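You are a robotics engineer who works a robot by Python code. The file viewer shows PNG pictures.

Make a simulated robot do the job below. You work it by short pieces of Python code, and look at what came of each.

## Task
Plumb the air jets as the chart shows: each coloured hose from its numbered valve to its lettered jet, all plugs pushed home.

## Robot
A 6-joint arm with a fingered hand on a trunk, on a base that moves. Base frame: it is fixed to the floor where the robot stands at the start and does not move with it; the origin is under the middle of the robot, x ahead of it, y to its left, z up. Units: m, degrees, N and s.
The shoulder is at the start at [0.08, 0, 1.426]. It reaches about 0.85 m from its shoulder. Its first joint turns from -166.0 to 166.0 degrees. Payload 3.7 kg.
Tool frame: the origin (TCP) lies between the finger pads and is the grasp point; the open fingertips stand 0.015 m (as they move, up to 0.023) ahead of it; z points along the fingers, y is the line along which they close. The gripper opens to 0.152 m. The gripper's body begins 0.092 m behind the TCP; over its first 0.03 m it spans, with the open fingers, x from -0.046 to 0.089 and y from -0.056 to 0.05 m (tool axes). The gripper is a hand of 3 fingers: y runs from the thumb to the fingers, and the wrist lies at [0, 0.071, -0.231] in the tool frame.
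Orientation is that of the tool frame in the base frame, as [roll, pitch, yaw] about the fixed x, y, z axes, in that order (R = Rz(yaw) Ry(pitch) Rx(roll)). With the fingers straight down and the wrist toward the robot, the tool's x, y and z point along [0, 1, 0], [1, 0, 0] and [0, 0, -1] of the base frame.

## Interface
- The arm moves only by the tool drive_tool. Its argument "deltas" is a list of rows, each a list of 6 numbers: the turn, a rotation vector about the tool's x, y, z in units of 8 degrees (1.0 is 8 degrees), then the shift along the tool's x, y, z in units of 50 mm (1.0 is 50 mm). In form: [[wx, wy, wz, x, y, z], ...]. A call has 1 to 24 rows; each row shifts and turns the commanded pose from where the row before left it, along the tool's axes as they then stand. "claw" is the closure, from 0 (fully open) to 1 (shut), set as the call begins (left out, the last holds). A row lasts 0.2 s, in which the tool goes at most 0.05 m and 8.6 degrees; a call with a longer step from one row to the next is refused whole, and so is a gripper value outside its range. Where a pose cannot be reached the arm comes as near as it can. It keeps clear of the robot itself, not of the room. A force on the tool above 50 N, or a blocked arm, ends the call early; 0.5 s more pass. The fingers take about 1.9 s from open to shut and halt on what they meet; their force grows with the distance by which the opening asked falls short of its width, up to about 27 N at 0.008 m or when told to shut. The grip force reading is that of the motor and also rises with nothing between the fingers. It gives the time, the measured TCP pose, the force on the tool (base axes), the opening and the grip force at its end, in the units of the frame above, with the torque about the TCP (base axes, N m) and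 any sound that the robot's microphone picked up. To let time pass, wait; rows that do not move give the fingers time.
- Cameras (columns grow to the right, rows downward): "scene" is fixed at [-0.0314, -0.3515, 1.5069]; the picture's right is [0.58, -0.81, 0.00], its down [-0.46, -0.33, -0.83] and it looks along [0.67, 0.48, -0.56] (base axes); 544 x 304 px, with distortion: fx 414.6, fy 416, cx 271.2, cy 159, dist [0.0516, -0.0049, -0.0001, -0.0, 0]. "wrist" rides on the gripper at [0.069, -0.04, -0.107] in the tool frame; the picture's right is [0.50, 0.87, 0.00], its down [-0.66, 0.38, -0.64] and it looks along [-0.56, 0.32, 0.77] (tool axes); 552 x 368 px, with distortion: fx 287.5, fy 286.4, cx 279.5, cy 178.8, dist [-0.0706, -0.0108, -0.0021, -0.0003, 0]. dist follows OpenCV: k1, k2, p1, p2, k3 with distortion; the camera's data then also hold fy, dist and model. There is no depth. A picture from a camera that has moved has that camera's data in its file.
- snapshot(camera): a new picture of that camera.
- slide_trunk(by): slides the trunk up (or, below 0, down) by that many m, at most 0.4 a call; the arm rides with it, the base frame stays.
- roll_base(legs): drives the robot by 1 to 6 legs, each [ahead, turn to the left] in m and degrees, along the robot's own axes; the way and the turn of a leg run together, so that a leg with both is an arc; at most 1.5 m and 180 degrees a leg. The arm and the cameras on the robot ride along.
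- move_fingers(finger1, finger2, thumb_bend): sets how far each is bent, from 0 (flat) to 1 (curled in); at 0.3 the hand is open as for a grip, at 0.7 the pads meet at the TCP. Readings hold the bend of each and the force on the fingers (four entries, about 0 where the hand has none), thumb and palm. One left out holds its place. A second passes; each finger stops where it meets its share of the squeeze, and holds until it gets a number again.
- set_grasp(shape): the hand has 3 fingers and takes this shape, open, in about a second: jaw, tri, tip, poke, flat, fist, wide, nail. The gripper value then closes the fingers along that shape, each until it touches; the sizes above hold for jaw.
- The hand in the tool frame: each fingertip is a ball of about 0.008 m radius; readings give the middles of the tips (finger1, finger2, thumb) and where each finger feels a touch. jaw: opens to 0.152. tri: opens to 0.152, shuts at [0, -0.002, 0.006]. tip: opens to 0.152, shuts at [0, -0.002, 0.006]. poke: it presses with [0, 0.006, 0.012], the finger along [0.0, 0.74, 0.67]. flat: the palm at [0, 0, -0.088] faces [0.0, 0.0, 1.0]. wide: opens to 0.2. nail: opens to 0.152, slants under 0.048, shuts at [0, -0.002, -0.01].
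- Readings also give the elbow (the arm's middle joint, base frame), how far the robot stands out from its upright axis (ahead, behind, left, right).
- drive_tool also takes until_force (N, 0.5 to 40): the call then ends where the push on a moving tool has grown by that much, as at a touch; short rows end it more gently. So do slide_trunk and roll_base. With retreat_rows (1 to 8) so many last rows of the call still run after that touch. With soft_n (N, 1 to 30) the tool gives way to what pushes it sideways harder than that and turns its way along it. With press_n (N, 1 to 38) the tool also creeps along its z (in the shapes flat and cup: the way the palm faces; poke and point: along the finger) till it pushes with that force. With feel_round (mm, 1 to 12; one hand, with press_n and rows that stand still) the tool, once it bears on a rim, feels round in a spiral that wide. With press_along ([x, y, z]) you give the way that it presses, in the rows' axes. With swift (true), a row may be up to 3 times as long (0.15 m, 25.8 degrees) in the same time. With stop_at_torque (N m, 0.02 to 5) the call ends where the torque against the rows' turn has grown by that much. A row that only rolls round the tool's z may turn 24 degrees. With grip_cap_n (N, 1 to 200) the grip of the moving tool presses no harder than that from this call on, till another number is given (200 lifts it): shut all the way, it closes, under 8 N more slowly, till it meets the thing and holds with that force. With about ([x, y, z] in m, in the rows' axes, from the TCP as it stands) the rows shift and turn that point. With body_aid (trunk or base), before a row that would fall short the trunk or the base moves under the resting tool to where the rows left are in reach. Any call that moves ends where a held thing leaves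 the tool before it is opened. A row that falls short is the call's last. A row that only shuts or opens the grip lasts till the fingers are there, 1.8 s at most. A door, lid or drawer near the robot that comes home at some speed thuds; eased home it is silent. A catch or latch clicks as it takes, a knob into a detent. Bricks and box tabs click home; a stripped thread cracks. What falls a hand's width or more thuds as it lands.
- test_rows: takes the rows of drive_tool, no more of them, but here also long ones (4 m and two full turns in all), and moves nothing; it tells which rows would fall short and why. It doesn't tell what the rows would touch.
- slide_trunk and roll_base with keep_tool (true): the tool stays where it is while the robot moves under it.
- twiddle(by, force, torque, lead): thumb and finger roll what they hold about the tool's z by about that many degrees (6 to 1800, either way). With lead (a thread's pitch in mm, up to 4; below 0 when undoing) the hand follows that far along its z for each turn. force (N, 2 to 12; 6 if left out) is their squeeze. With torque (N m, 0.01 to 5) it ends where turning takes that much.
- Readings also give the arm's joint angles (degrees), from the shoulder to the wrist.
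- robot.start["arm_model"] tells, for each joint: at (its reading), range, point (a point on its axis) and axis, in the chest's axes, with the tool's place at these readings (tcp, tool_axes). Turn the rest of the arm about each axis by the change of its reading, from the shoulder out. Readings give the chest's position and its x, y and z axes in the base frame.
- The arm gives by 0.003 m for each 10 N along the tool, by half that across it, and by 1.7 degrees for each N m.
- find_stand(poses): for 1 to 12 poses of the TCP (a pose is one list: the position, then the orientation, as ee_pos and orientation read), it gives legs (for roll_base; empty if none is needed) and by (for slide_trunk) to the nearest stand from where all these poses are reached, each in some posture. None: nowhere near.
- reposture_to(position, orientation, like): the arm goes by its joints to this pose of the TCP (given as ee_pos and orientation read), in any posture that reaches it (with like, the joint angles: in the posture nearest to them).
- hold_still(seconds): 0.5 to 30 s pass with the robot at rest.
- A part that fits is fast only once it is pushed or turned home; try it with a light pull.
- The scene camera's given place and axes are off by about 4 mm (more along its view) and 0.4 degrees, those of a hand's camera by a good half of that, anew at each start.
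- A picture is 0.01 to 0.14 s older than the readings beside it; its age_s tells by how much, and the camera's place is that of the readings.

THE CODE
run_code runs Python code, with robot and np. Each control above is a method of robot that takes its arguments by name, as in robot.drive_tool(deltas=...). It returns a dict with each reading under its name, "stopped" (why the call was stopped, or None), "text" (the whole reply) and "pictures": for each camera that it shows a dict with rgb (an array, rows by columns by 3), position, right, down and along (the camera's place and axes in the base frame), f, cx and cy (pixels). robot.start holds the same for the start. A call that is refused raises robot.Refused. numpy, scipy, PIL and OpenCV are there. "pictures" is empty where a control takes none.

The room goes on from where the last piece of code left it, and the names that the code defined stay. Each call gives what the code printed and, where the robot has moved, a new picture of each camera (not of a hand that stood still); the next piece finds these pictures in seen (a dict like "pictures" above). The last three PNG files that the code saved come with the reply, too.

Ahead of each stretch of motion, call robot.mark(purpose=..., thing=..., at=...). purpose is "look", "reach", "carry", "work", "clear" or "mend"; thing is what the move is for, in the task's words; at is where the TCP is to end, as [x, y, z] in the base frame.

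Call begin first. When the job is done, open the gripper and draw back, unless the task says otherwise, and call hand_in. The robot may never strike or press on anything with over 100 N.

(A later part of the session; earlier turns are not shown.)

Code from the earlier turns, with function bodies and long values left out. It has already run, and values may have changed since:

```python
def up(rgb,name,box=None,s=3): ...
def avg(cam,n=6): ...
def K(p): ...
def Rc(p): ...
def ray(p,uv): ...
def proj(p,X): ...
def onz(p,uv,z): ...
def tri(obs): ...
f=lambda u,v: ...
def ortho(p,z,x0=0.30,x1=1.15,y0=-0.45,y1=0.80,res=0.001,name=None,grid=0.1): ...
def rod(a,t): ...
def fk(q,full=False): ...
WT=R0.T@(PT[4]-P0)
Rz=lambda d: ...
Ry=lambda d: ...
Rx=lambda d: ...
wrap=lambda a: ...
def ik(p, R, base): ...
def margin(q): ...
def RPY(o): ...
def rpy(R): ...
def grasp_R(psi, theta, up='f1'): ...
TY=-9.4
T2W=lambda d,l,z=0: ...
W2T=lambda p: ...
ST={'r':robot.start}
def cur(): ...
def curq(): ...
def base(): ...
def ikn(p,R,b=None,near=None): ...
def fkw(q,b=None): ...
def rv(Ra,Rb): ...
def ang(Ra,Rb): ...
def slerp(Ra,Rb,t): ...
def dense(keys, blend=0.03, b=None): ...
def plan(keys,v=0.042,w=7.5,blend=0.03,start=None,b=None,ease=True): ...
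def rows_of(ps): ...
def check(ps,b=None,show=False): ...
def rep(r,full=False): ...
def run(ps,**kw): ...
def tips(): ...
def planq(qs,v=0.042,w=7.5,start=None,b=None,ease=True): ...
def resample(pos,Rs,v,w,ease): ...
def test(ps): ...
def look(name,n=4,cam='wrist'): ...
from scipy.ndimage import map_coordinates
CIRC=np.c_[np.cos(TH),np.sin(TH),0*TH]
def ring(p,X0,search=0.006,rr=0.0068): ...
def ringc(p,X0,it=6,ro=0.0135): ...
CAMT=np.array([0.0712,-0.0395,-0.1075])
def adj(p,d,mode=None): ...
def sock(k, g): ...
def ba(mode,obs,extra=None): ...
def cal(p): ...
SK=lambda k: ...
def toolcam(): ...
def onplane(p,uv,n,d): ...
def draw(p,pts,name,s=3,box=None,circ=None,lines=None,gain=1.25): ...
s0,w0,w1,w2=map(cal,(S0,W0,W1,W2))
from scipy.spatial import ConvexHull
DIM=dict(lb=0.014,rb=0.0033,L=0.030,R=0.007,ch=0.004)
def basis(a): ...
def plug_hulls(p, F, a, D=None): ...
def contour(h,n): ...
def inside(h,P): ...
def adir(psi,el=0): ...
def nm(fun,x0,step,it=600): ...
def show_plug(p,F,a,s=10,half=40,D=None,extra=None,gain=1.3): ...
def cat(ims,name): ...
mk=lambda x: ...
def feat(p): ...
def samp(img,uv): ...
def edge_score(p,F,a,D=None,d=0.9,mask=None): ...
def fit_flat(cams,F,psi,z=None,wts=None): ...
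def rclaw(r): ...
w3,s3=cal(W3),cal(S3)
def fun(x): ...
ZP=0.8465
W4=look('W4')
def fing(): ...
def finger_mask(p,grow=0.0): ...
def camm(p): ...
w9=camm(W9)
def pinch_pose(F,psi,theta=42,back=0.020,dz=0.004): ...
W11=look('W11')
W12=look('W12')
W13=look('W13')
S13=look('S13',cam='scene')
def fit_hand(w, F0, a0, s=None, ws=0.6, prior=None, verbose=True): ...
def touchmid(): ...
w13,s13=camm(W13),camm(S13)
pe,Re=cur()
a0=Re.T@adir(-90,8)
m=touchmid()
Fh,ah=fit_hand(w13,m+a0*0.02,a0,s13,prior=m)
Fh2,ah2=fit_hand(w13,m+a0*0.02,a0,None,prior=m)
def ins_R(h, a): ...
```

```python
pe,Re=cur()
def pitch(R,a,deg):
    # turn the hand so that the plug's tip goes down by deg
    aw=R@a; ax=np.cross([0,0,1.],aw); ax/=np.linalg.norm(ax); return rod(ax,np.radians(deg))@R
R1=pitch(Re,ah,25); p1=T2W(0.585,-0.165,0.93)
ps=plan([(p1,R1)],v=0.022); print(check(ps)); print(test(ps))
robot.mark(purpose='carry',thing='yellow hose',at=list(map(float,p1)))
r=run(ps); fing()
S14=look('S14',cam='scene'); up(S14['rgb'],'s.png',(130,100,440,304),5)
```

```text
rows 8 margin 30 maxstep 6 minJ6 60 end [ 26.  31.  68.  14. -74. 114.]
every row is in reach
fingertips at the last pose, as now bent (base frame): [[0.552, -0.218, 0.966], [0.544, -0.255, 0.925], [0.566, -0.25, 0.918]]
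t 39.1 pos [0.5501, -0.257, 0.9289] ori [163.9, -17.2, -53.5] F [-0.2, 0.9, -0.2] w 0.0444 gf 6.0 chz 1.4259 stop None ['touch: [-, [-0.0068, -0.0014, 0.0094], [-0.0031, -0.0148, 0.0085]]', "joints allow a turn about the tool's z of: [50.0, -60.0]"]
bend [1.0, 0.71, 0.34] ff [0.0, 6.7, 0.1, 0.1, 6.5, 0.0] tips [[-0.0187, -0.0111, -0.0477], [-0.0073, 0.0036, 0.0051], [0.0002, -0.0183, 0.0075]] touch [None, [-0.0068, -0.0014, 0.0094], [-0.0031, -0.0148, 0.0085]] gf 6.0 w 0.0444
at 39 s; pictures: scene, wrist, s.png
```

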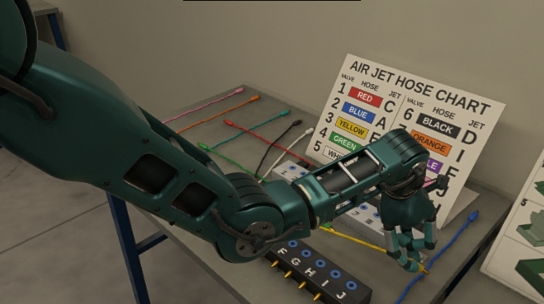

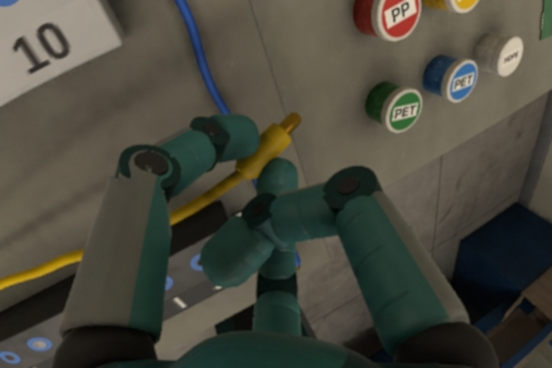

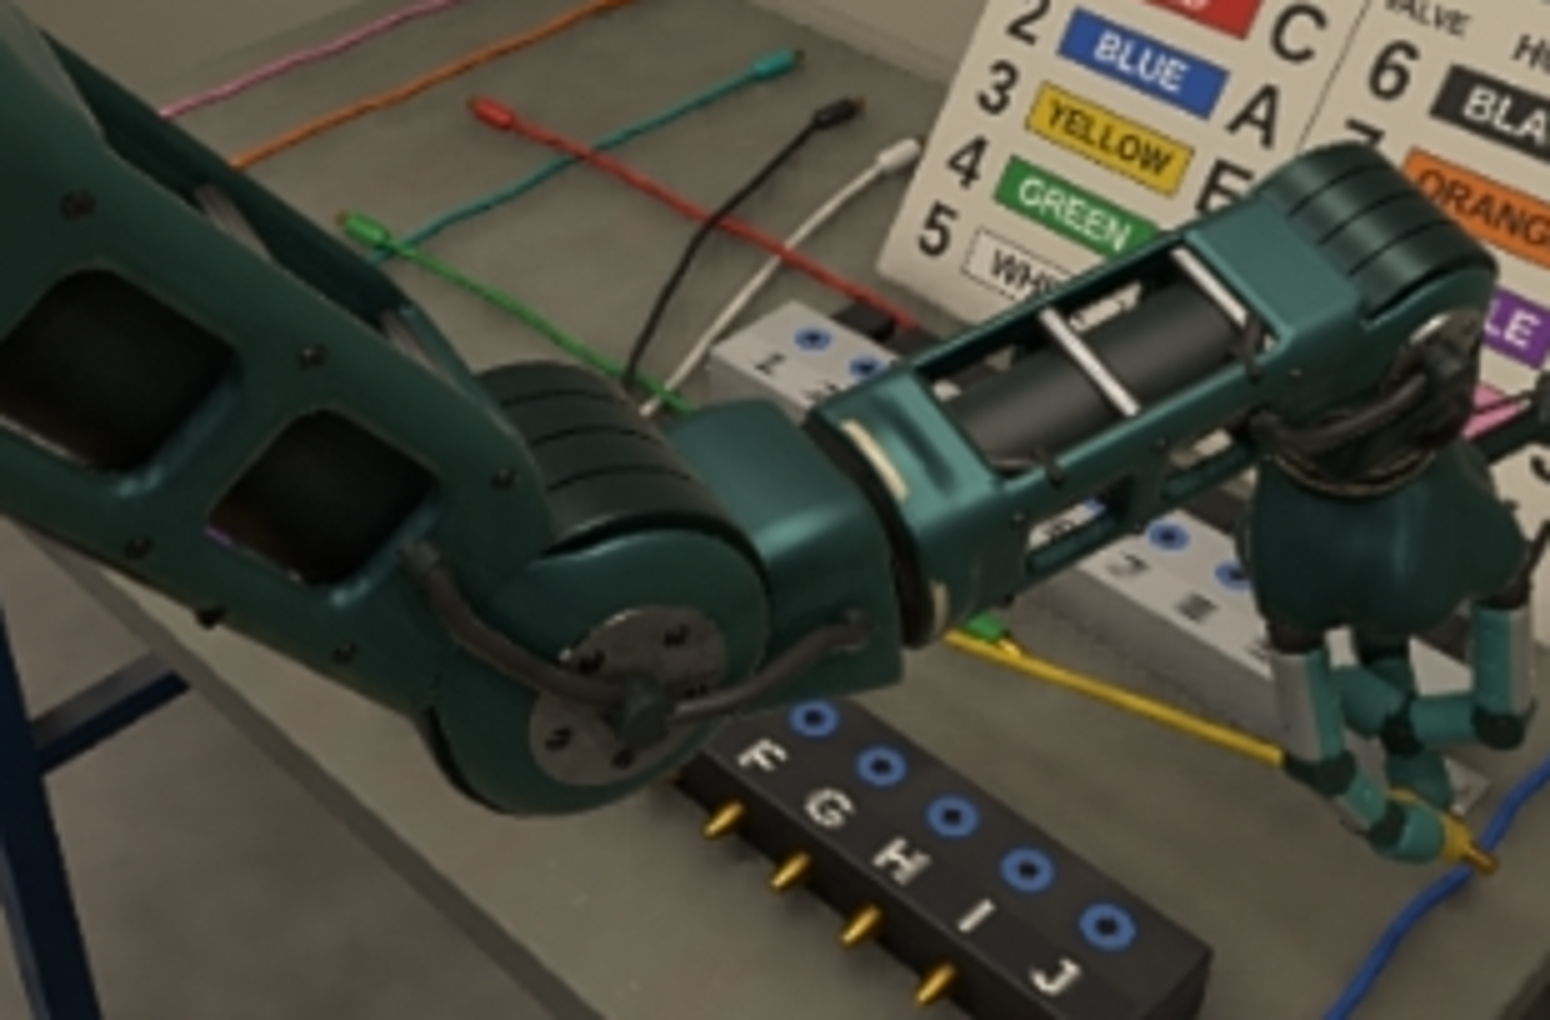

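```python
W14=look('W14'); w14=camm(W14); Fh,ah=fit_hand(w14,Fh,ah,None,prior=touchmid()); print(Fh,ah)
def hover_pose(k,h,gap,Fh,ah):
    R=ins_R(h+TY,ah); return SK(k)+[0,0,DIM['lb']+gap]-R@Fh,R
for h in (-90,-100,-110,-120,-130):
    for cz in (1.426,1.36,1.30):
        b=base()[:3]+(cz,); p,R=hover_pose(3,h,-0.013,Fh,ah); q=ikn(p,R,b); print(h,cz,None if q is None else (np.round(q),round(margin(q))))
```

```text
[ 0.0072 -0.0015  0.0193] [0.6885 0.3938 0.6091] -2.185
   [ 0.007  -0.0014  0.0195] [0.6737 0.3987 0.6222] -2.182
   [ 0.0071 -0.0014  0.0196] [0.6907 0.3947 0.6059] -2.18
[ 0.0071 -0.0015  0.0193] [0.6887 0.3937 0.6088]
-90 1.426 None
-90 1.36 None
-90 1.3 None
-100 1.426 None
-100 1.36 None
-100 1.3 (array([ 15.,  44.,  37.,  82., -50., 133.]), 35)
-110 1.426 None
-110 1.36 (array([ 13.,  39.,  33.,  93., -37., 121.]), 31)
-110 1.3 (array([ 13.,  34.,  57.,  70., -40., 151.]), 21)
-120 1.426 None
-120 1.36 (array([  9.,  29.,  51.,  80., -25., 140.]), 32)
-120 1.3 (array([  9.,  27.,  69.,  54., -31., 169.]), 3)
-130 1.426 (array([  5.,  32.,  30., 144., -19.,  77.]), 20)
-130 1.36 (array([  5.,  24.,  61.,  56., -13., 167.]), 5)
-130 1.3 (array([   5.,   23.,   76.,   28.,  -24., -163.]), 9)
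at 41 s; pictures: none, as the robot has not moved
```

```python
p,R=hover_pose(3,-108,0.015,Fh,ah)
robot.mark(purpose='carry',thing='yellow hose to valve 3',at=list(map(float,p)))
r=rep(robot.slide_trunk(by=-0.10,keep_tool=True))
pe,Re=cur(); via=(pe+p)/2+[-0.02,0,0.035]
ps=plan([(via,None),(p,R)],v=0.03,w=6,blend=0.15); print(check(ps,show=False)); t=test(ps); print(t)
if 'every row' in t: r=run(ps); fing()
W15=look('W15'); S15=look('S15',cam='scene'); up(S15['rgb'],'s.png',(130,100,440,304),5); up(W15['rgb'],'w.png')
```

```text
t 43.3 pos [0.5521, -0.2556, 0.9293] ori [163.9, -16.7, -53.4] F [0.0, 0.6, -0.7] w 0.0444 gf 6.6 chz 1.3282 stop None ['touch: [-, [-0.0068, -0.0016, 0.0086], [-0.0031, -0.0138, 0.0081]]']
rows 16 margin 23 maxstep 5 minJ6 42 end [ 13.  36.  53.  73. -42. 147.]
every row is in reach
fingertips at the last pose, as now bent (base frame): [[0.694, 0.019, 0.966], [0.702, 0.05, 0.92], [0.725, 0.044, 0.922]]
t 46.7 pos [0.707, 0.0402, 0.9198] ori [-147.2, 43.7, -74.5] F [-0.2, -0.3, -0.4] w 0.0443 gf 6.4 chz 1.3282 stop None ['touch: [-, [-0.0071, -0.0024, 0.0077], [-0.0027, -0.0142, 0.0094]]', "joints allow a turn about the tool's z of: [10.0, -30.0]"]
bend [1.0, 0.71, 0.34] ff [0.1, 6.7, 0.0, 0.0, 6.1, 0.0] tips [[-0.0187, -0.0111, -0.0477], [-0.007, 0.0045, 0.0042], [0.0002, -0.0183, 0.0075]] touch [None, [-0.0071, -0.0024, 0.0077], [-0.0027, -0.0142, 0.0094]] gf 6.4 w 0.0443
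at 47 s; pictures: scene, wrist, s.png, w.png
```

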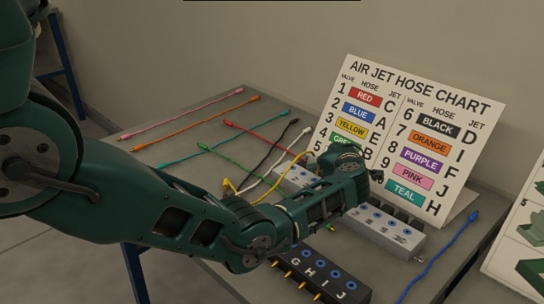

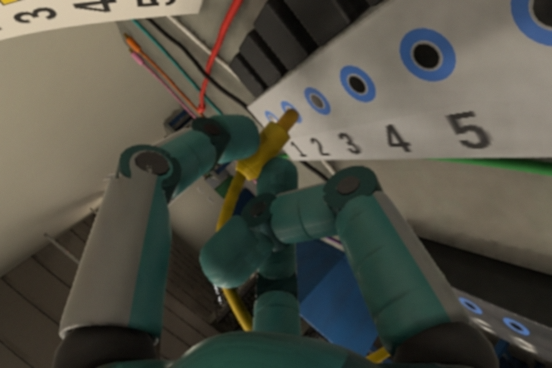

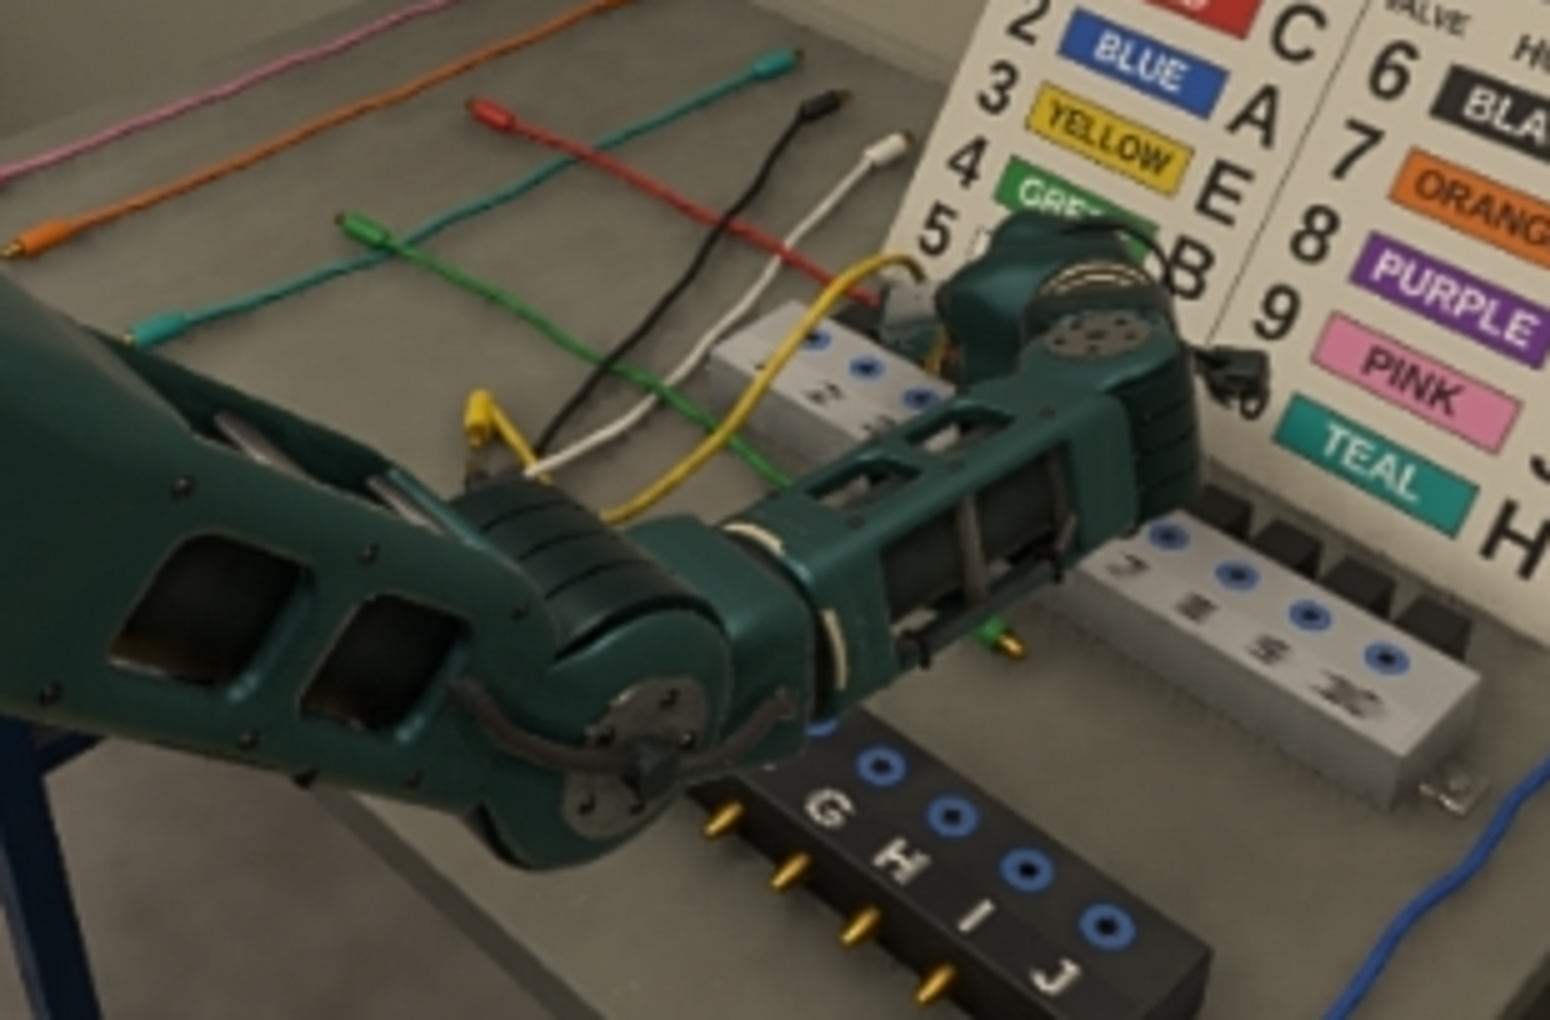

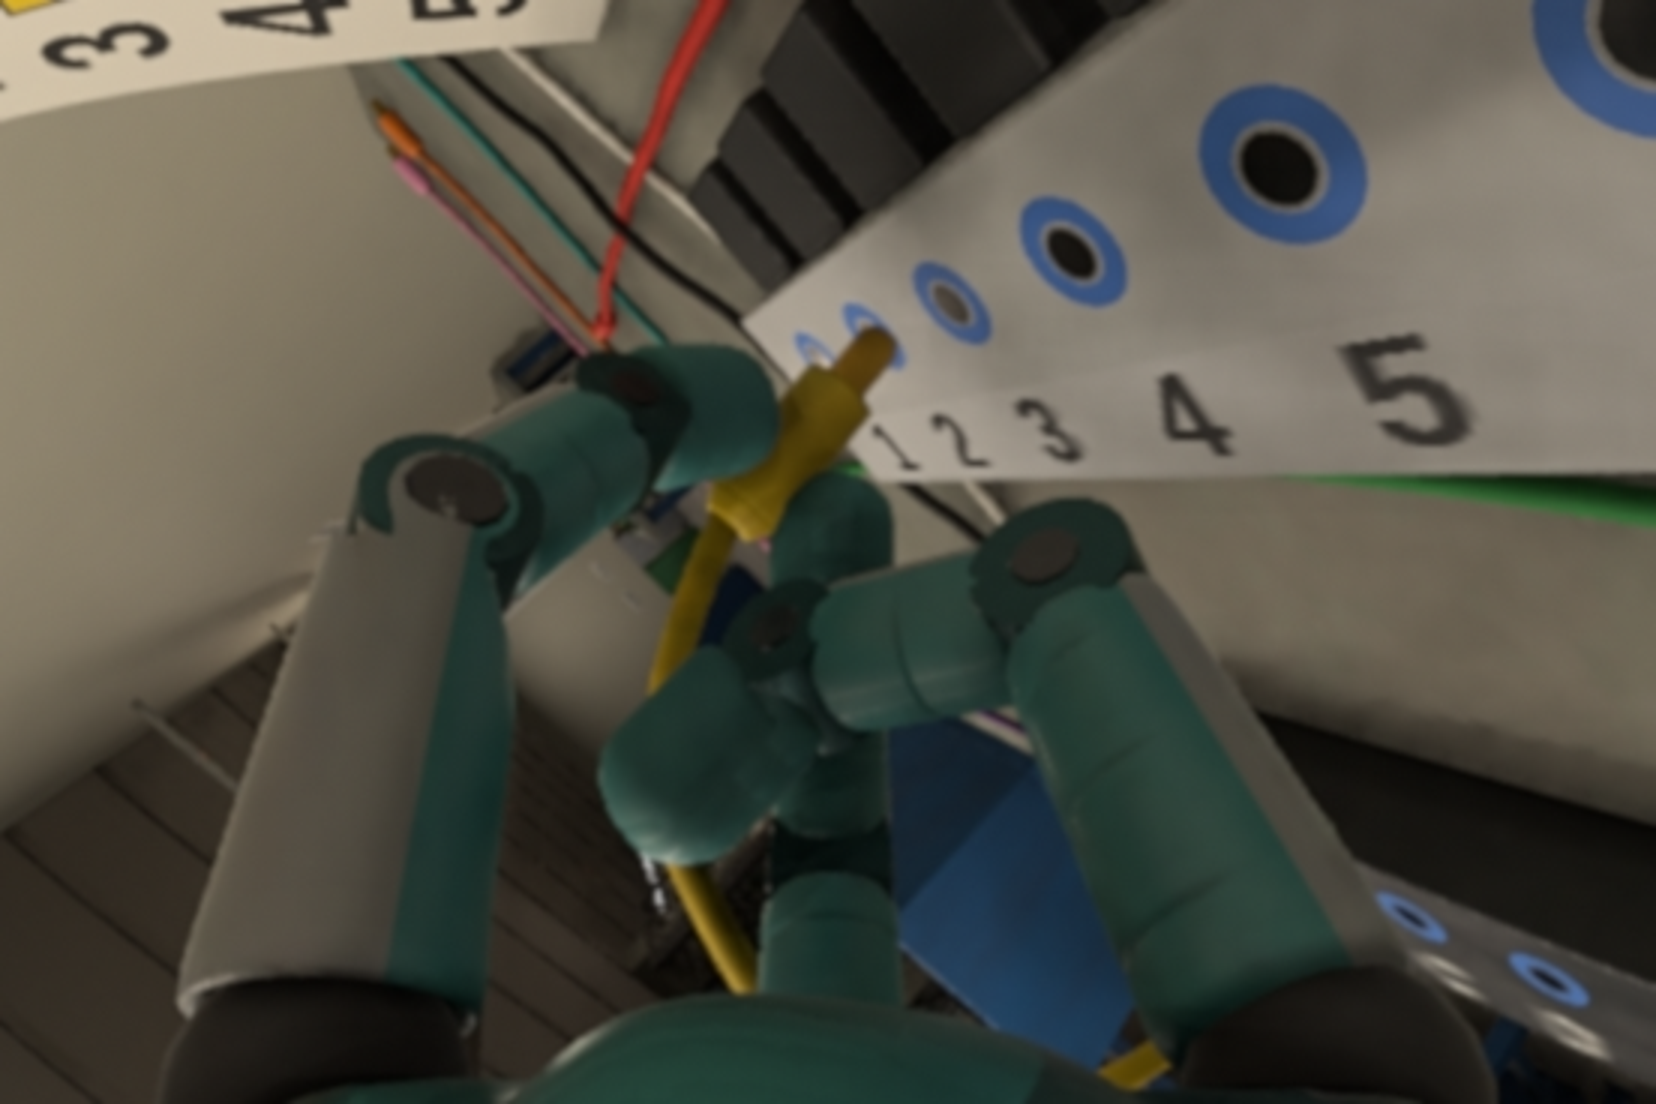

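```python
w15=camm(W15); Fh,ah=fit_hand(w15,Fh,ah,None,prior=touchmid()); pe,Re=cur(); print(Fh,ah,Re@ah,np.degrees(np.arccos(ah[2])))
def ringe(p,X0,ro=0.0095,ri=0.0048):
    # edge fit of the blue ring on its plane
    img=p['rgb'].astype(float)+10; bl=(np.log(img[...,2])-np.log(img[...,0])).astype(np.float32)[...,None]; mask=p.get('mask')
    def sc(x):
        X=X0+[x[0],x[1],0]; v=0
        for r,sg in((ro,1),(ri,-0.6)):
            P=proj(p,X+CIRC*r); T=np.roll(P,-1,0)-np.roll(P,1,0); N=np.c_[T[:,1],-T[:,0]]; N/=np.linalg.norm(N,axis=1)[:,None]
            N*=np.sign(((P-P.mean(0))*N).sum(1))[:,None]
            g=(samp(bl,P-N*0.9)-samp(bl,P+N*0.9)).ravel()*sg
            if mask is not None: g=g*map_coordinates(mask,[P[:,1],P[:,0]],order=1,mode='constant')
            v+=np.clip(g,-0.05,0.6).mean()
        return -v
    gs=[(a,b) for a in np.arange(-.0075,.0076,.0015) for b in np.arange(-.0075,.0076,.0015)]
    x,v=nm(sc,min(gs,key=sc),[.0007,.0007],150); return X0+[x[0],x[1],0],-v
for k in (3,4,5):
    X,v=ringe(w15,SK(k)); uv,s,d=ringc(w15,SK(k)); print(k,(X-SK(k))*1e3,v,d)
X3,_=ringe(w15,SK(3)); tip=pe+Re@(Fh+ah*DIM['lb']); print('tip',tip,'rel',(tip-X3)*1e3)
cat([show_plug(w15,pe+Re@Fh,Re@ah,10,60,extra=[X3+CIRC*0.0095,X3+CIRC*0.0048,[tip,tip-[0,0,tip[2]-X3[2]]]])],'a.png')
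```

```text
[ 0.0072 -0.0028  0.021 ] [0.6953 0.3248 0.6412] -2.224
   [ 0.0069 -0.0026  0.0214] [0.6938 0.3259 0.6422] -2.222
   [ 0.0068 -0.0026  0.0216] [0.6883 0.3268 0.6476] -2.221
[ 0.0072 -0.0028  0.021 ] [0.6953 0.3248 0.6412] [ 0.0739  0.0114 -0.9972] 50.120708407015805
3 [ 0.7501 -0.1176  0.    ] 0.4657379178330302 [0.6486 0.0664]
4 [1.0559 0.2607 0.    ] 0.4952429060926079 [0.8908 0.2355]
5 [0.7535 0.6305 0.    ] 0.4359635153028648 [0.9165 0.5409]
tip [0.7196 0.0497 0.8902] rel [ 3.9815 -0.7819 14.7686]
at 47 s; pictures: a.png
```

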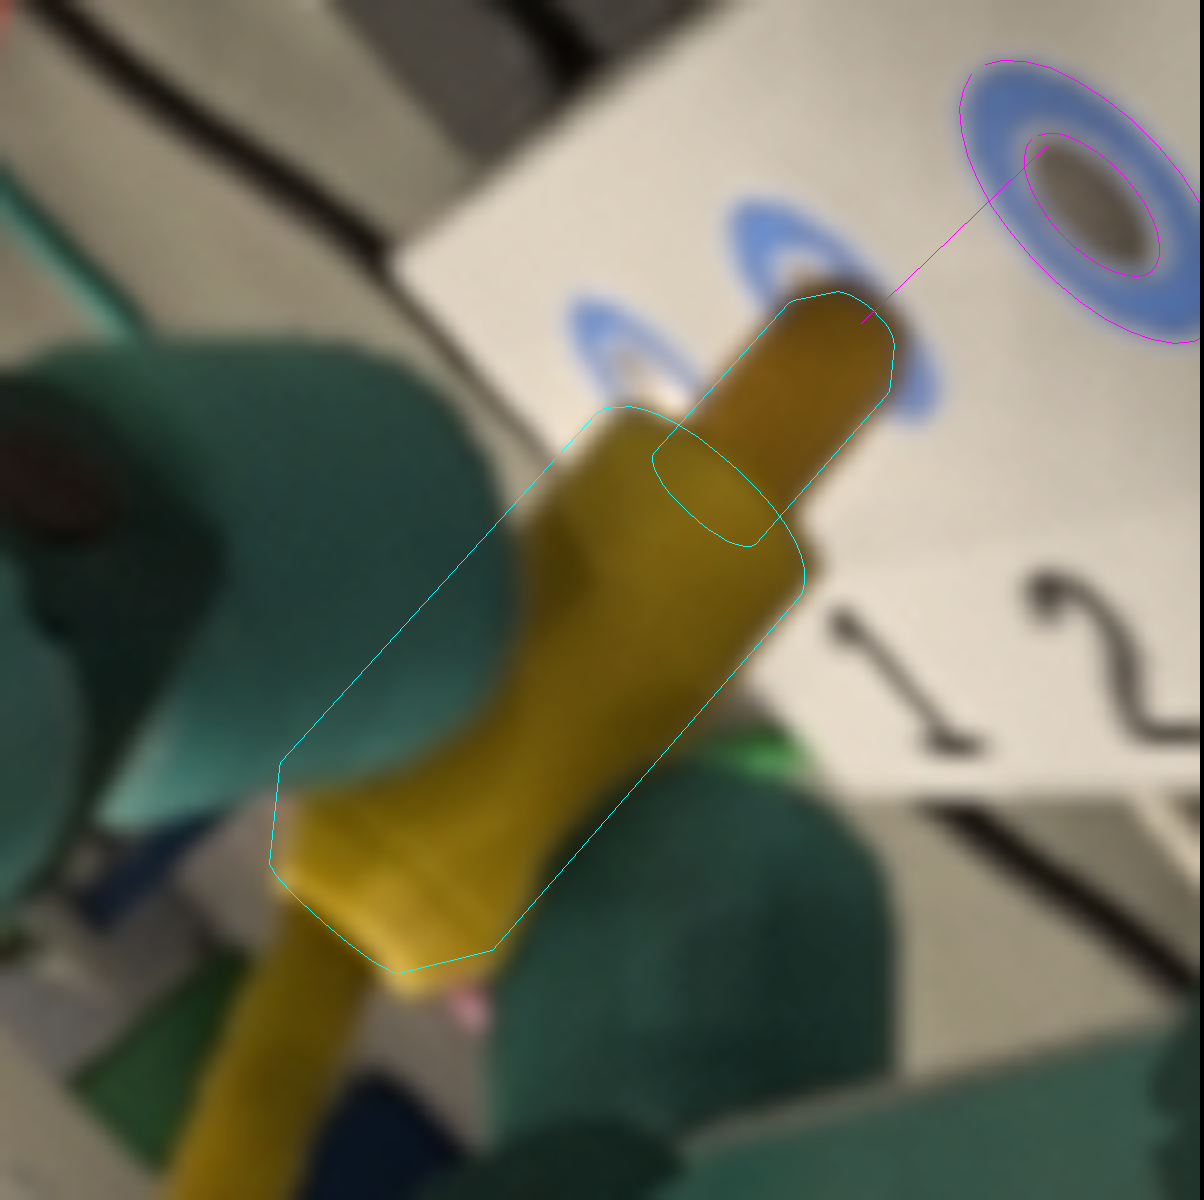

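```python
def plug_hulls(p,F,a,D=None):
    D=D or DIM; e1,e2=basis(a); C=np.outer(CIRC[:,0],e1)+np.outer(CIRC[:,1],e2)
    body=np.vstack([F+a*s+C*r for s,r in((0,D['R']),(-D['L']+D['ch'],D['R']),(-D['L'],D['rr']))])
    br=np.vstack([F+a*s+C*r for s,r in((0,D['rb']),(D['lb']-D['tc'],D['rb']),(D['lb'],D['rt']))])
    out=[]
    for P in(body,br):
        uv=proj(p,P); out.append(uv[ConvexHull(uv).vertices])
    return out
KEYS=['lb','rb','L','R','ch','rr','tc','rt']; mk=lambda x:dict(zip(KEYS,x))
w11=camm(W11); w4=camm(W4)
views=[(w4,[0.5683,-0.1374,-93]),(w9,[0.5678,-0.1332,-92.4]),(w1,[0.478,0.2482,172]),(w2,[0.6243,-0.0149,-100]),(w3,[0.568,-0.139,-95])]
xd=np.array([.014,.0035,.029,.007,.003,.005,.002,.002]); poses=[np.array(v[1]) for v in views]
for it in range(4):
    for i,(c,_) in enumerate(views): poses[i],v=nm(lambda x:-edge_score(c,np.array([x[0],x[1],ZP]),adir(x[2]),mk(xd)),poses[i],[.0007,.0007,1.5],200)
    def fun(x): return -sum(edge_score(c,np.array([q[0],q[1],ZP])+adir(q[2])*x[8],adir(q[2]),mk(x[:8])) for (c,_),q in zip(views,poses))
    x,v=nm(fun,np.r_[xd,0],[.001,.0003,.001,.0003,.001,.0007,.0007,.0007,.0005],900); xd=x[:8]
    for q in poses: q[:2]+=adir(q[2])[:2]*x[8]
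    print(xd*1e3,v)
cat([show_plug(c,np.array([q[0],q[1],ZP]),adir(q[2]),7,40,mk(xd)) for (c,_),q in list(zip(views,poses))[:3]],'a.png')
```

```text
[12.2228  3.3396 29.6338  6.7793  3.0361  4.9441  2.0056  2.0034] -10.031925537423378
[12.2017  3.3287 29.6452  6.7239  3.3988  4.9585  2.0346  1.9047] -10.122785162801922
[12.2017  3.3287 29.6451  6.7239  3.3987  4.9584  2.0346  1.9047] -10.12995297284691
[12.2017  3.3287 29.6451  6.7239  3.3987  4.9584  2.0346  1.9047] -10.131205290539418
at 47 s; pictures: a.png
```

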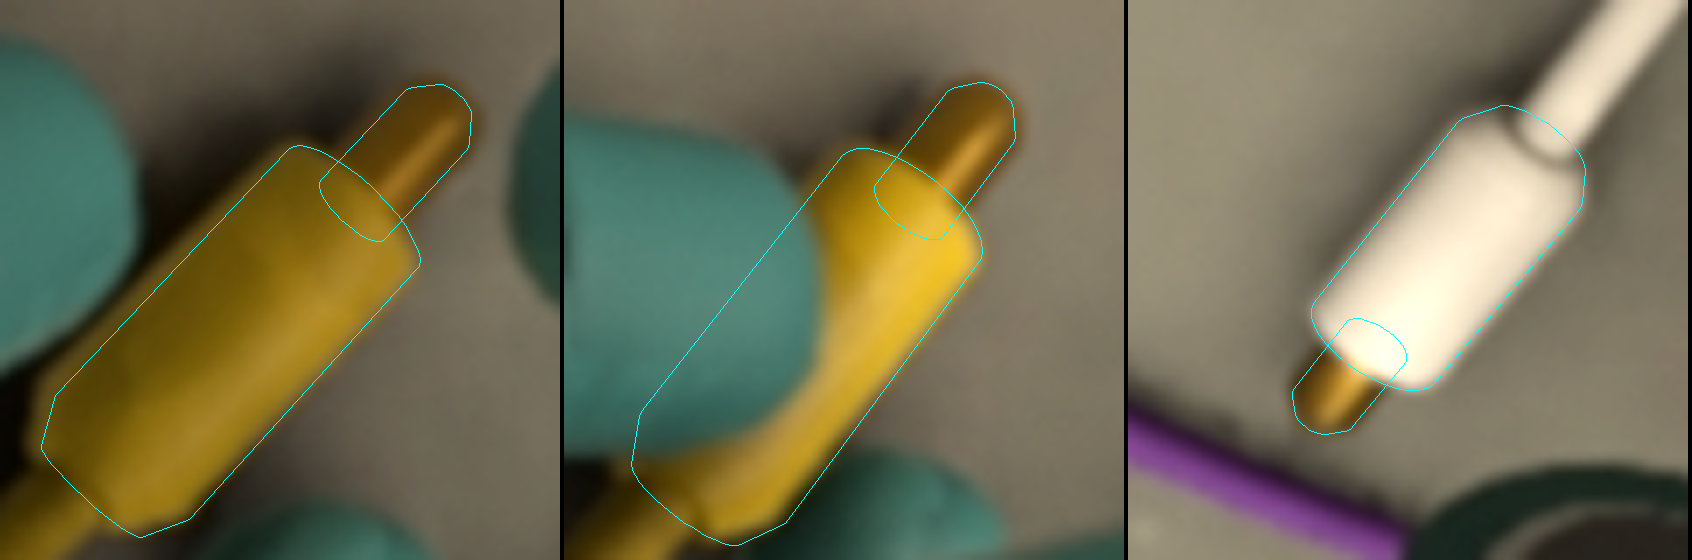

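```python
DIM=mk([.0125,.0034,.0297,.0068,.003,.005,.002,.002])
Fh,ah=fit_hand(w15,Fh,ah,None,prior=touchmid()); pe,Re=cur(); print(Fh,ah,Re@ah,np.degrees(np.arccos(ah[2])))
def upright(R,a):
    aw=R@a; ax=np.cross(aw,[0,0,-1.]); s=np.linalg.norm(ax); return rod(ax/s,np.arcsin(s))@R
R=upright(Re,ah); p=X3+[0,0,DIM['lb']+0.004]-R@Fh
robot.mark(purpose='work',thing='yellow plug into valve 3',at=list(map(float,X3-R@Fh)))
ps=plan([(p,R)],v=0.006,w=2.5,ease=False); print(check(ps)); r=run(ps); print(p,rpy(R))
W16=look('W16'); w16=camm(W16); Fh,ah=fit_hand(w16,Fh,ah,None,prior=touchmid()); pe,Re=cur(); print(Fh,ah,Re@ah)
X3,v=ringe(w16,SK(3)); tip=pe+Re@(Fh+ah*DIM['lb']); print((X3-SK(3))*1e3,'tip rel',(tip-X3)*1e3)
cat([show_plug(w16,pe+Re@Fh,Re@ah,10,55,extra=[X3+CIRC*0.0095,X3+CIRC*0.0048,[tip,tip-[0,0,tip[2]-X3[2]]]])],'a.png')
```

```text
[ 0.0073 -0.0024  0.022 ] [0.695  0.3197 0.6441] -2.251
   [ 0.0071 -0.0022  0.0223] [0.6964 0.3227 0.641 ] -2.249
   [ 0.0071 -0.0023  0.0222] [0.7075 0.3184 0.6309] -2.249
[ 0.0073 -0.0024  0.022 ] [0.695  0.3197 0.6441] [ 0.0796  0.013  -0.9967] 49.90311232455079
rows 2 margin 20 maxstep 3 minJ6 42 end [ 13.  38.  50.  67. -43. 152.]
t 47.4 pos [0.7044, 0.0404, 0.9104] ori [-153.3, 43.8, -78.9] F [-0.1, -0.4, -0.2] w 0.0443 gf 5.6 chz 1.3282 stop None ['touch: [-, [-0.0069, -0.0017, 0.0085], [-0.0028, -0.0146, 0.0095]]', "joints allow a turn about the tool's z of: [10.0, -30.0]"]
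[0.7054 0.0406 0.9105] [-153.6037   44.0239  -78.9397]
   [ 0.0073 -0.0025  0.0216] [0.739  0.3157 0.5951] -2.217
   [ 0.0072 -0.0025  0.0217] [0.7333 0.318  0.6009] -2.217
   [ 0.0071 -0.0024  0.0219] [0.7274 0.3232 0.6054] -2.217
[ 0.0073 -0.0025  0.0216] [0.7391 0.3157 0.5951] [-0.0015 -0.0689 -0.9976]
[1.3279 0.4811 0.    ] tip rel [-1.4994 -2.1451  4.2724]
at 47 s; pictures: scene, wrist, a.png
```

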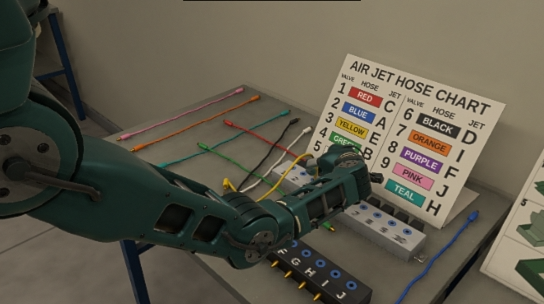

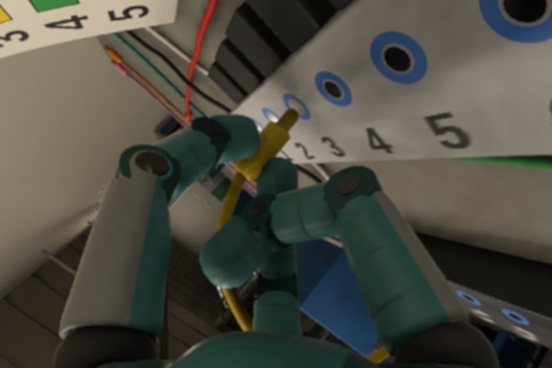

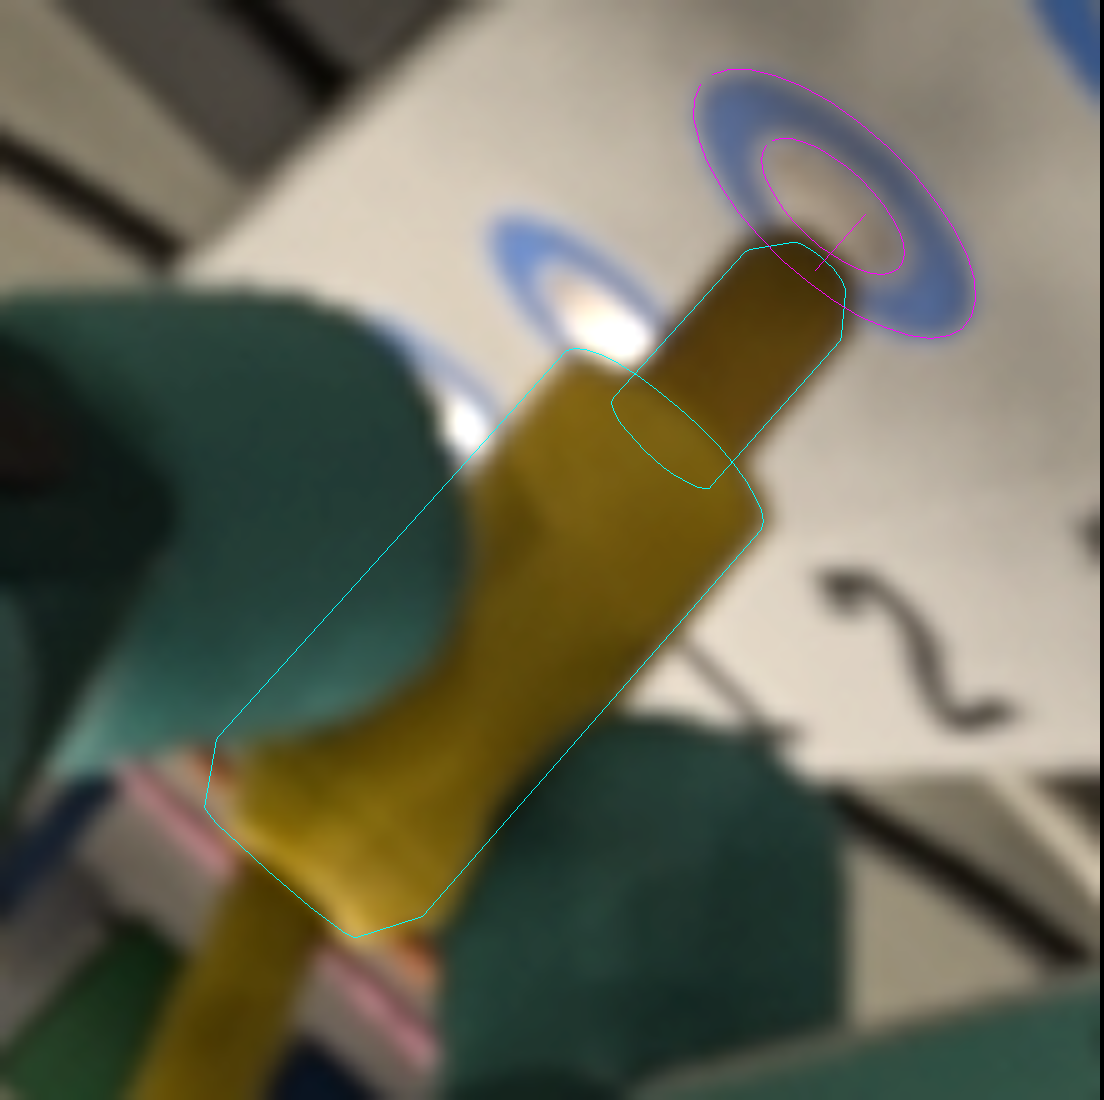

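```python
pe,Re=cur(); p1=pe+[0.0015,0.0013,-0.002]
ps=plan([(p1,Re),(p1+[0,0,-0.018],Re)],v=0.003,blend=0,ease=False); print(check(ps))
r=run(ps,until_force=5); fing(); pe2,Re2=cur(); print('face above ring mm',((pe2+Re2@Fh)-X3)*1e3)
W17=look('W17'); w17=camm(W17); Fh2,ah2=fit_hand(w17,Fh,ah,None,prior=touchmid()); print(Fh2,ah2,Re2@ah2)
cat([show_plug(w17,pe2+Re2@Fh2,Re2@ah2,10,55,extra=[X3+CIRC*0.0095])],'a.png')
```

```text
rows 7 margin 21 maxstep 1 minJ6 40 end [ 13.  39.  43.  73. -40. 144.]
t 49.1 pos [0.706, 0.0429, 0.9] ori [-153.5, 43.7, -79.0] F [0.0, -0.2, -1.7] w 0.0443 gf 6.8 chz 1.3282 stop stopped in row 6: the force on the tool changed by as much as was asked; the commanded pose now lies on the row's line, as far along as the tool got ['touch: [-, [-0.0069, -0.0006, 0.0101], [-0.0038, -0.0136, 0.0096]]', "joints allow a turn about the tool's z of: [10.0, -20.0]", "stopped in row 6: the force on the tool changed by as much as was asked; the commanded pose now lies on the row's line, as far along as the tool got"]
bend [1.0, 0.71, 0.34] ff [0.0, 7.3, 0.0, 0.1, 6.7, 0.0] tips [[-0.0187, -0.0111, -0.0477], [-0.007, 0.0045, 0.0042], [0.0002, -0.0183, 0.0075]] touch [None, [-0.0069, -0.0006, 0.0101], [-0.0038, -0.0136, 0.0096]] gf 6.8 w 0.0443
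face above ring mm [0.0738 1.1825 6.3001]
   [ 0.0005 -0.      0.0298] [0.3412 0.3856 0.8572] -2.114
   [ 0.0045 -0.0019  0.0234] [0.5717 0.3708 0.7319] -1.982
   [ 0.0067 -0.002   0.0224] [0.7285 0.3362 0.5969] -1.785
[ 0.0006 -0.0002  0.0292] [0.32   0.3848 0.8658] [-0.0395  0.4228 -0.9054]
at 49 s; pictures: scene, wrist, a.png
```

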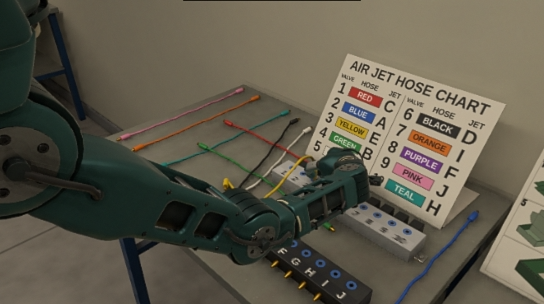

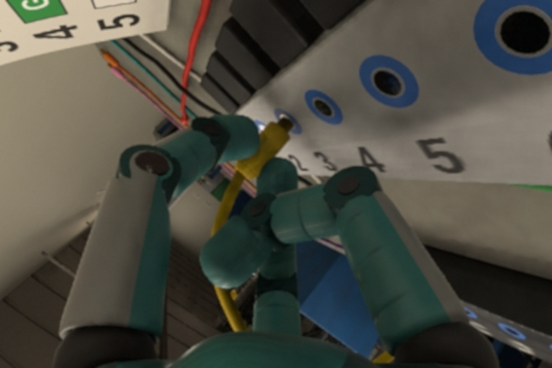

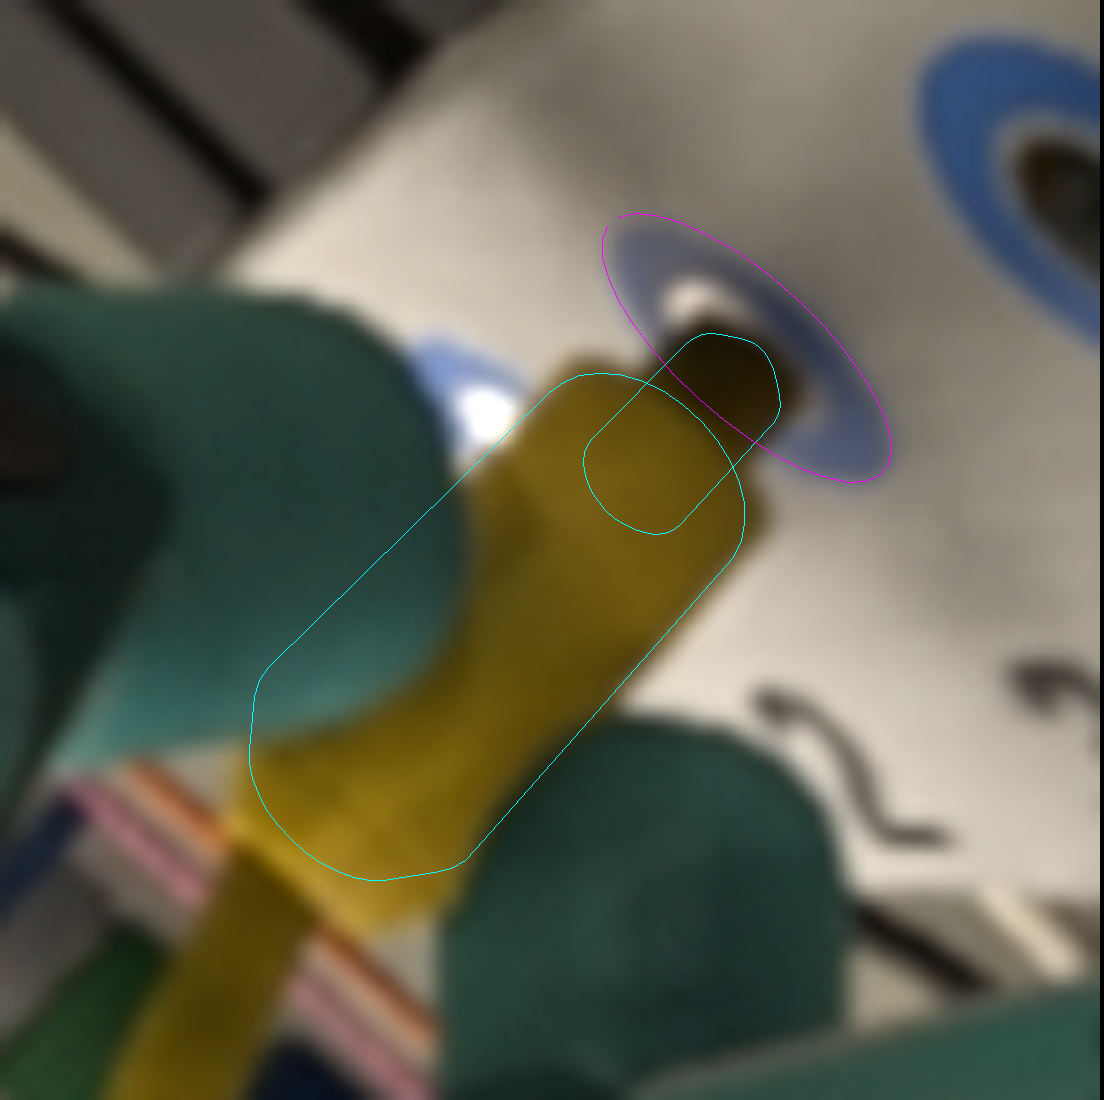

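```python
pe,Re=cur()
ps=plan([(pe+[0,0,-0.010],Re)],v=0.002,blend=0,ease=False); print(check(ps))
r=run(ps,until_force=12); fing(); pe2,Re2=cur(); print('face above ring mm',((pe2+Re2@Fh)-X3)*1e3)
W17=look('W17'); w17=camm(W17)
cat([show_plug(w17,X3,np.array([0,0,-1.]),10,55,extra=[X3+CIRC*0.0095])],'a.png')
```

```text
rows 6 margin 24 maxstep 1 minJ6 40 end [ 12.  39.  43.  73. -40. 144.]
t 50.6 pos [0.7051, 0.041, 0.8953] ori [-152.8, 43.9, -78.6] F [-1.0, -0.3, 6.4] w 0.0438 gf 6.0 chz 1.329 stop None ['touch: [-, [-0.0083, -0.0018, 0.0119], [-0.0036, -0.0136, 0.0109]]', "joints allow a turn about the tool's z of: [10.0, -20.0]"]
bend [1.0, 0.7, 0.34] ff [0.1, 6.9, 0.1, 0.1, 5.7, 0.0] tips [[-0.0187, -0.0111, -0.0477], [-0.0071, 0.004, 0.0053], [0.0004, -0.0184, 0.0073]] touch [None, [-0.0083, -0.0018, 0.0119], [-0.0036, -0.0136, 0.0109]] gf 6.0 w 0.0438
face above ring mm [-0.6674 -0.6394  1.7308]
at 51 s; pictures: scene, wrist, a.png
```

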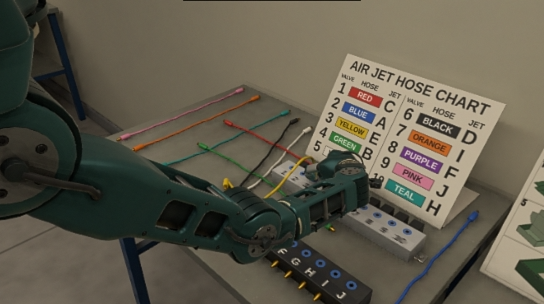

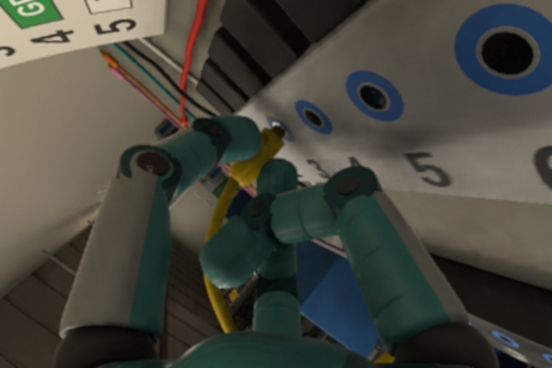

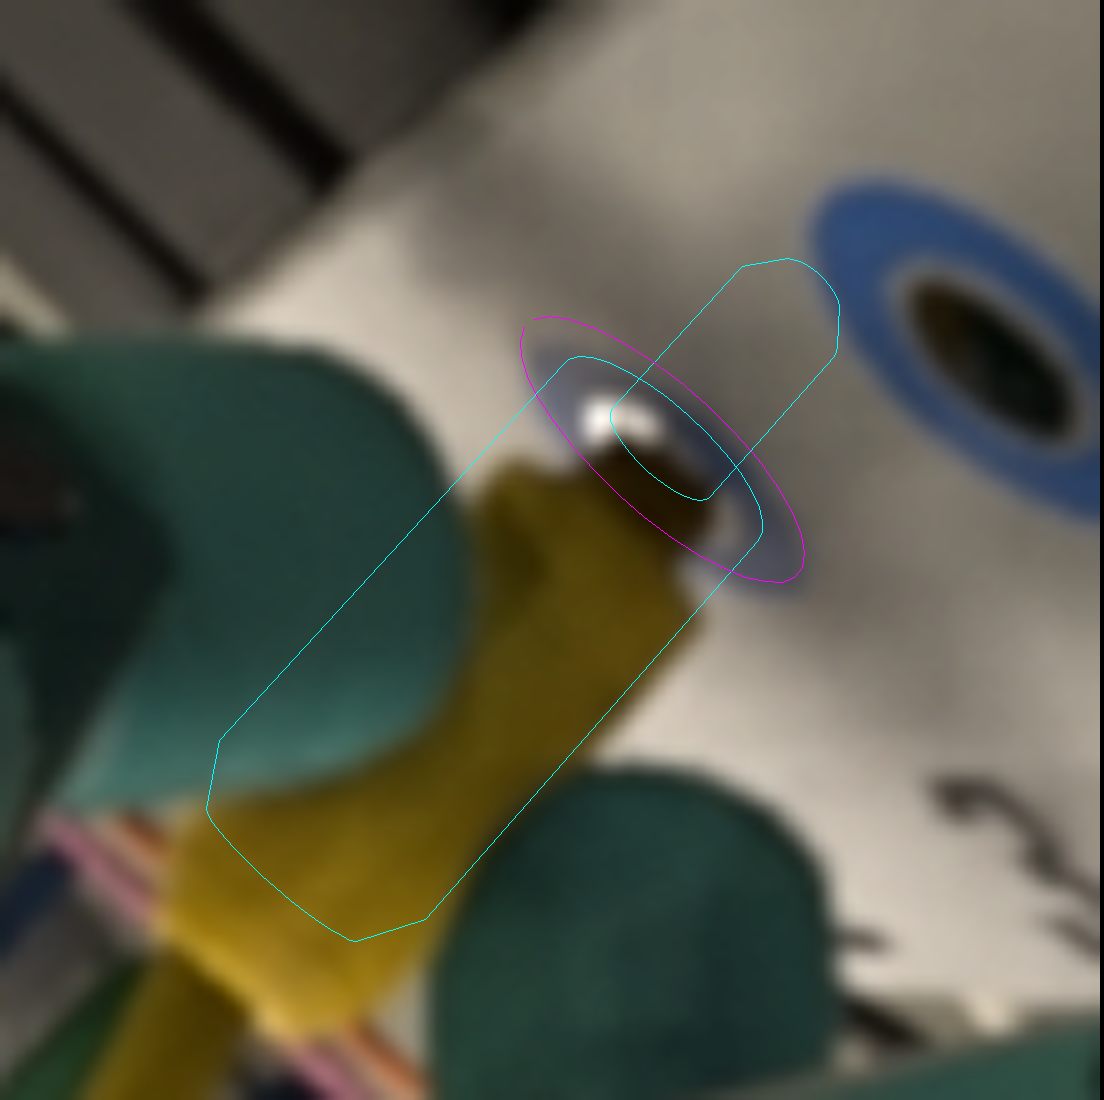

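```python
pe,Re=cur()
ps=plan([(pe+[0,0,-0.006],Re)],v=0.0015,blend=0,ease=False); print(check(ps))
r=run(ps,until_force=10); fing(); pe2,Re2=cur(); print('face above ring mm',((pe2+Re2@Fh)-X3)*1e3)
W18=look('W18'); w18=camm(W18); X3b,_=ringe(w18,SK(4)); print((X3b-SK(4))*1e3)
cat([show_plug(w18,X3,np.array([0,0,-1.]),10,55,extra=[X3+CIRC*0.0095])],'a.png')
```

```text
rows 4 margin 27 maxstep 1 minJ6 40 end [ 13.  39.  42.  75. -40. 143.]
t 51.7 pos [0.7053, 0.0402, 0.8896] ori [-152.8, 43.9, -78.6] F [-2.4, -2.5, 6.4] w 0.0429 gf 6.7 chz 1.3289 stop None ['touch: [-, [-0.008, -0.0008, 0.0118], [-0.0037, -0.0126, 0.0086]]', "joints allow a turn about the tool's z of: [10.0, -10.0]"]
bend [1.0, 0.7, 0.35] ff [0.0, 7.1, 0.0, 0.0, 6.5, 0.0] tips [[-0.0187, -0.0111, -0.0477], [-0.0077, 0.0054, 0.0045], [-0.0002, -0.0169, 0.0067]] touch [None, [-0.008, -0.0008, 0.0118], [-0.0037, -0.0126, 0.0086]] gf 6.7 w 0.0429
face above ring mm [-0.4674 -1.4394 -3.9692]
[0.2491 2.4057 0.    ]
at 52 s; pictures: scene, wrist, a.png
```

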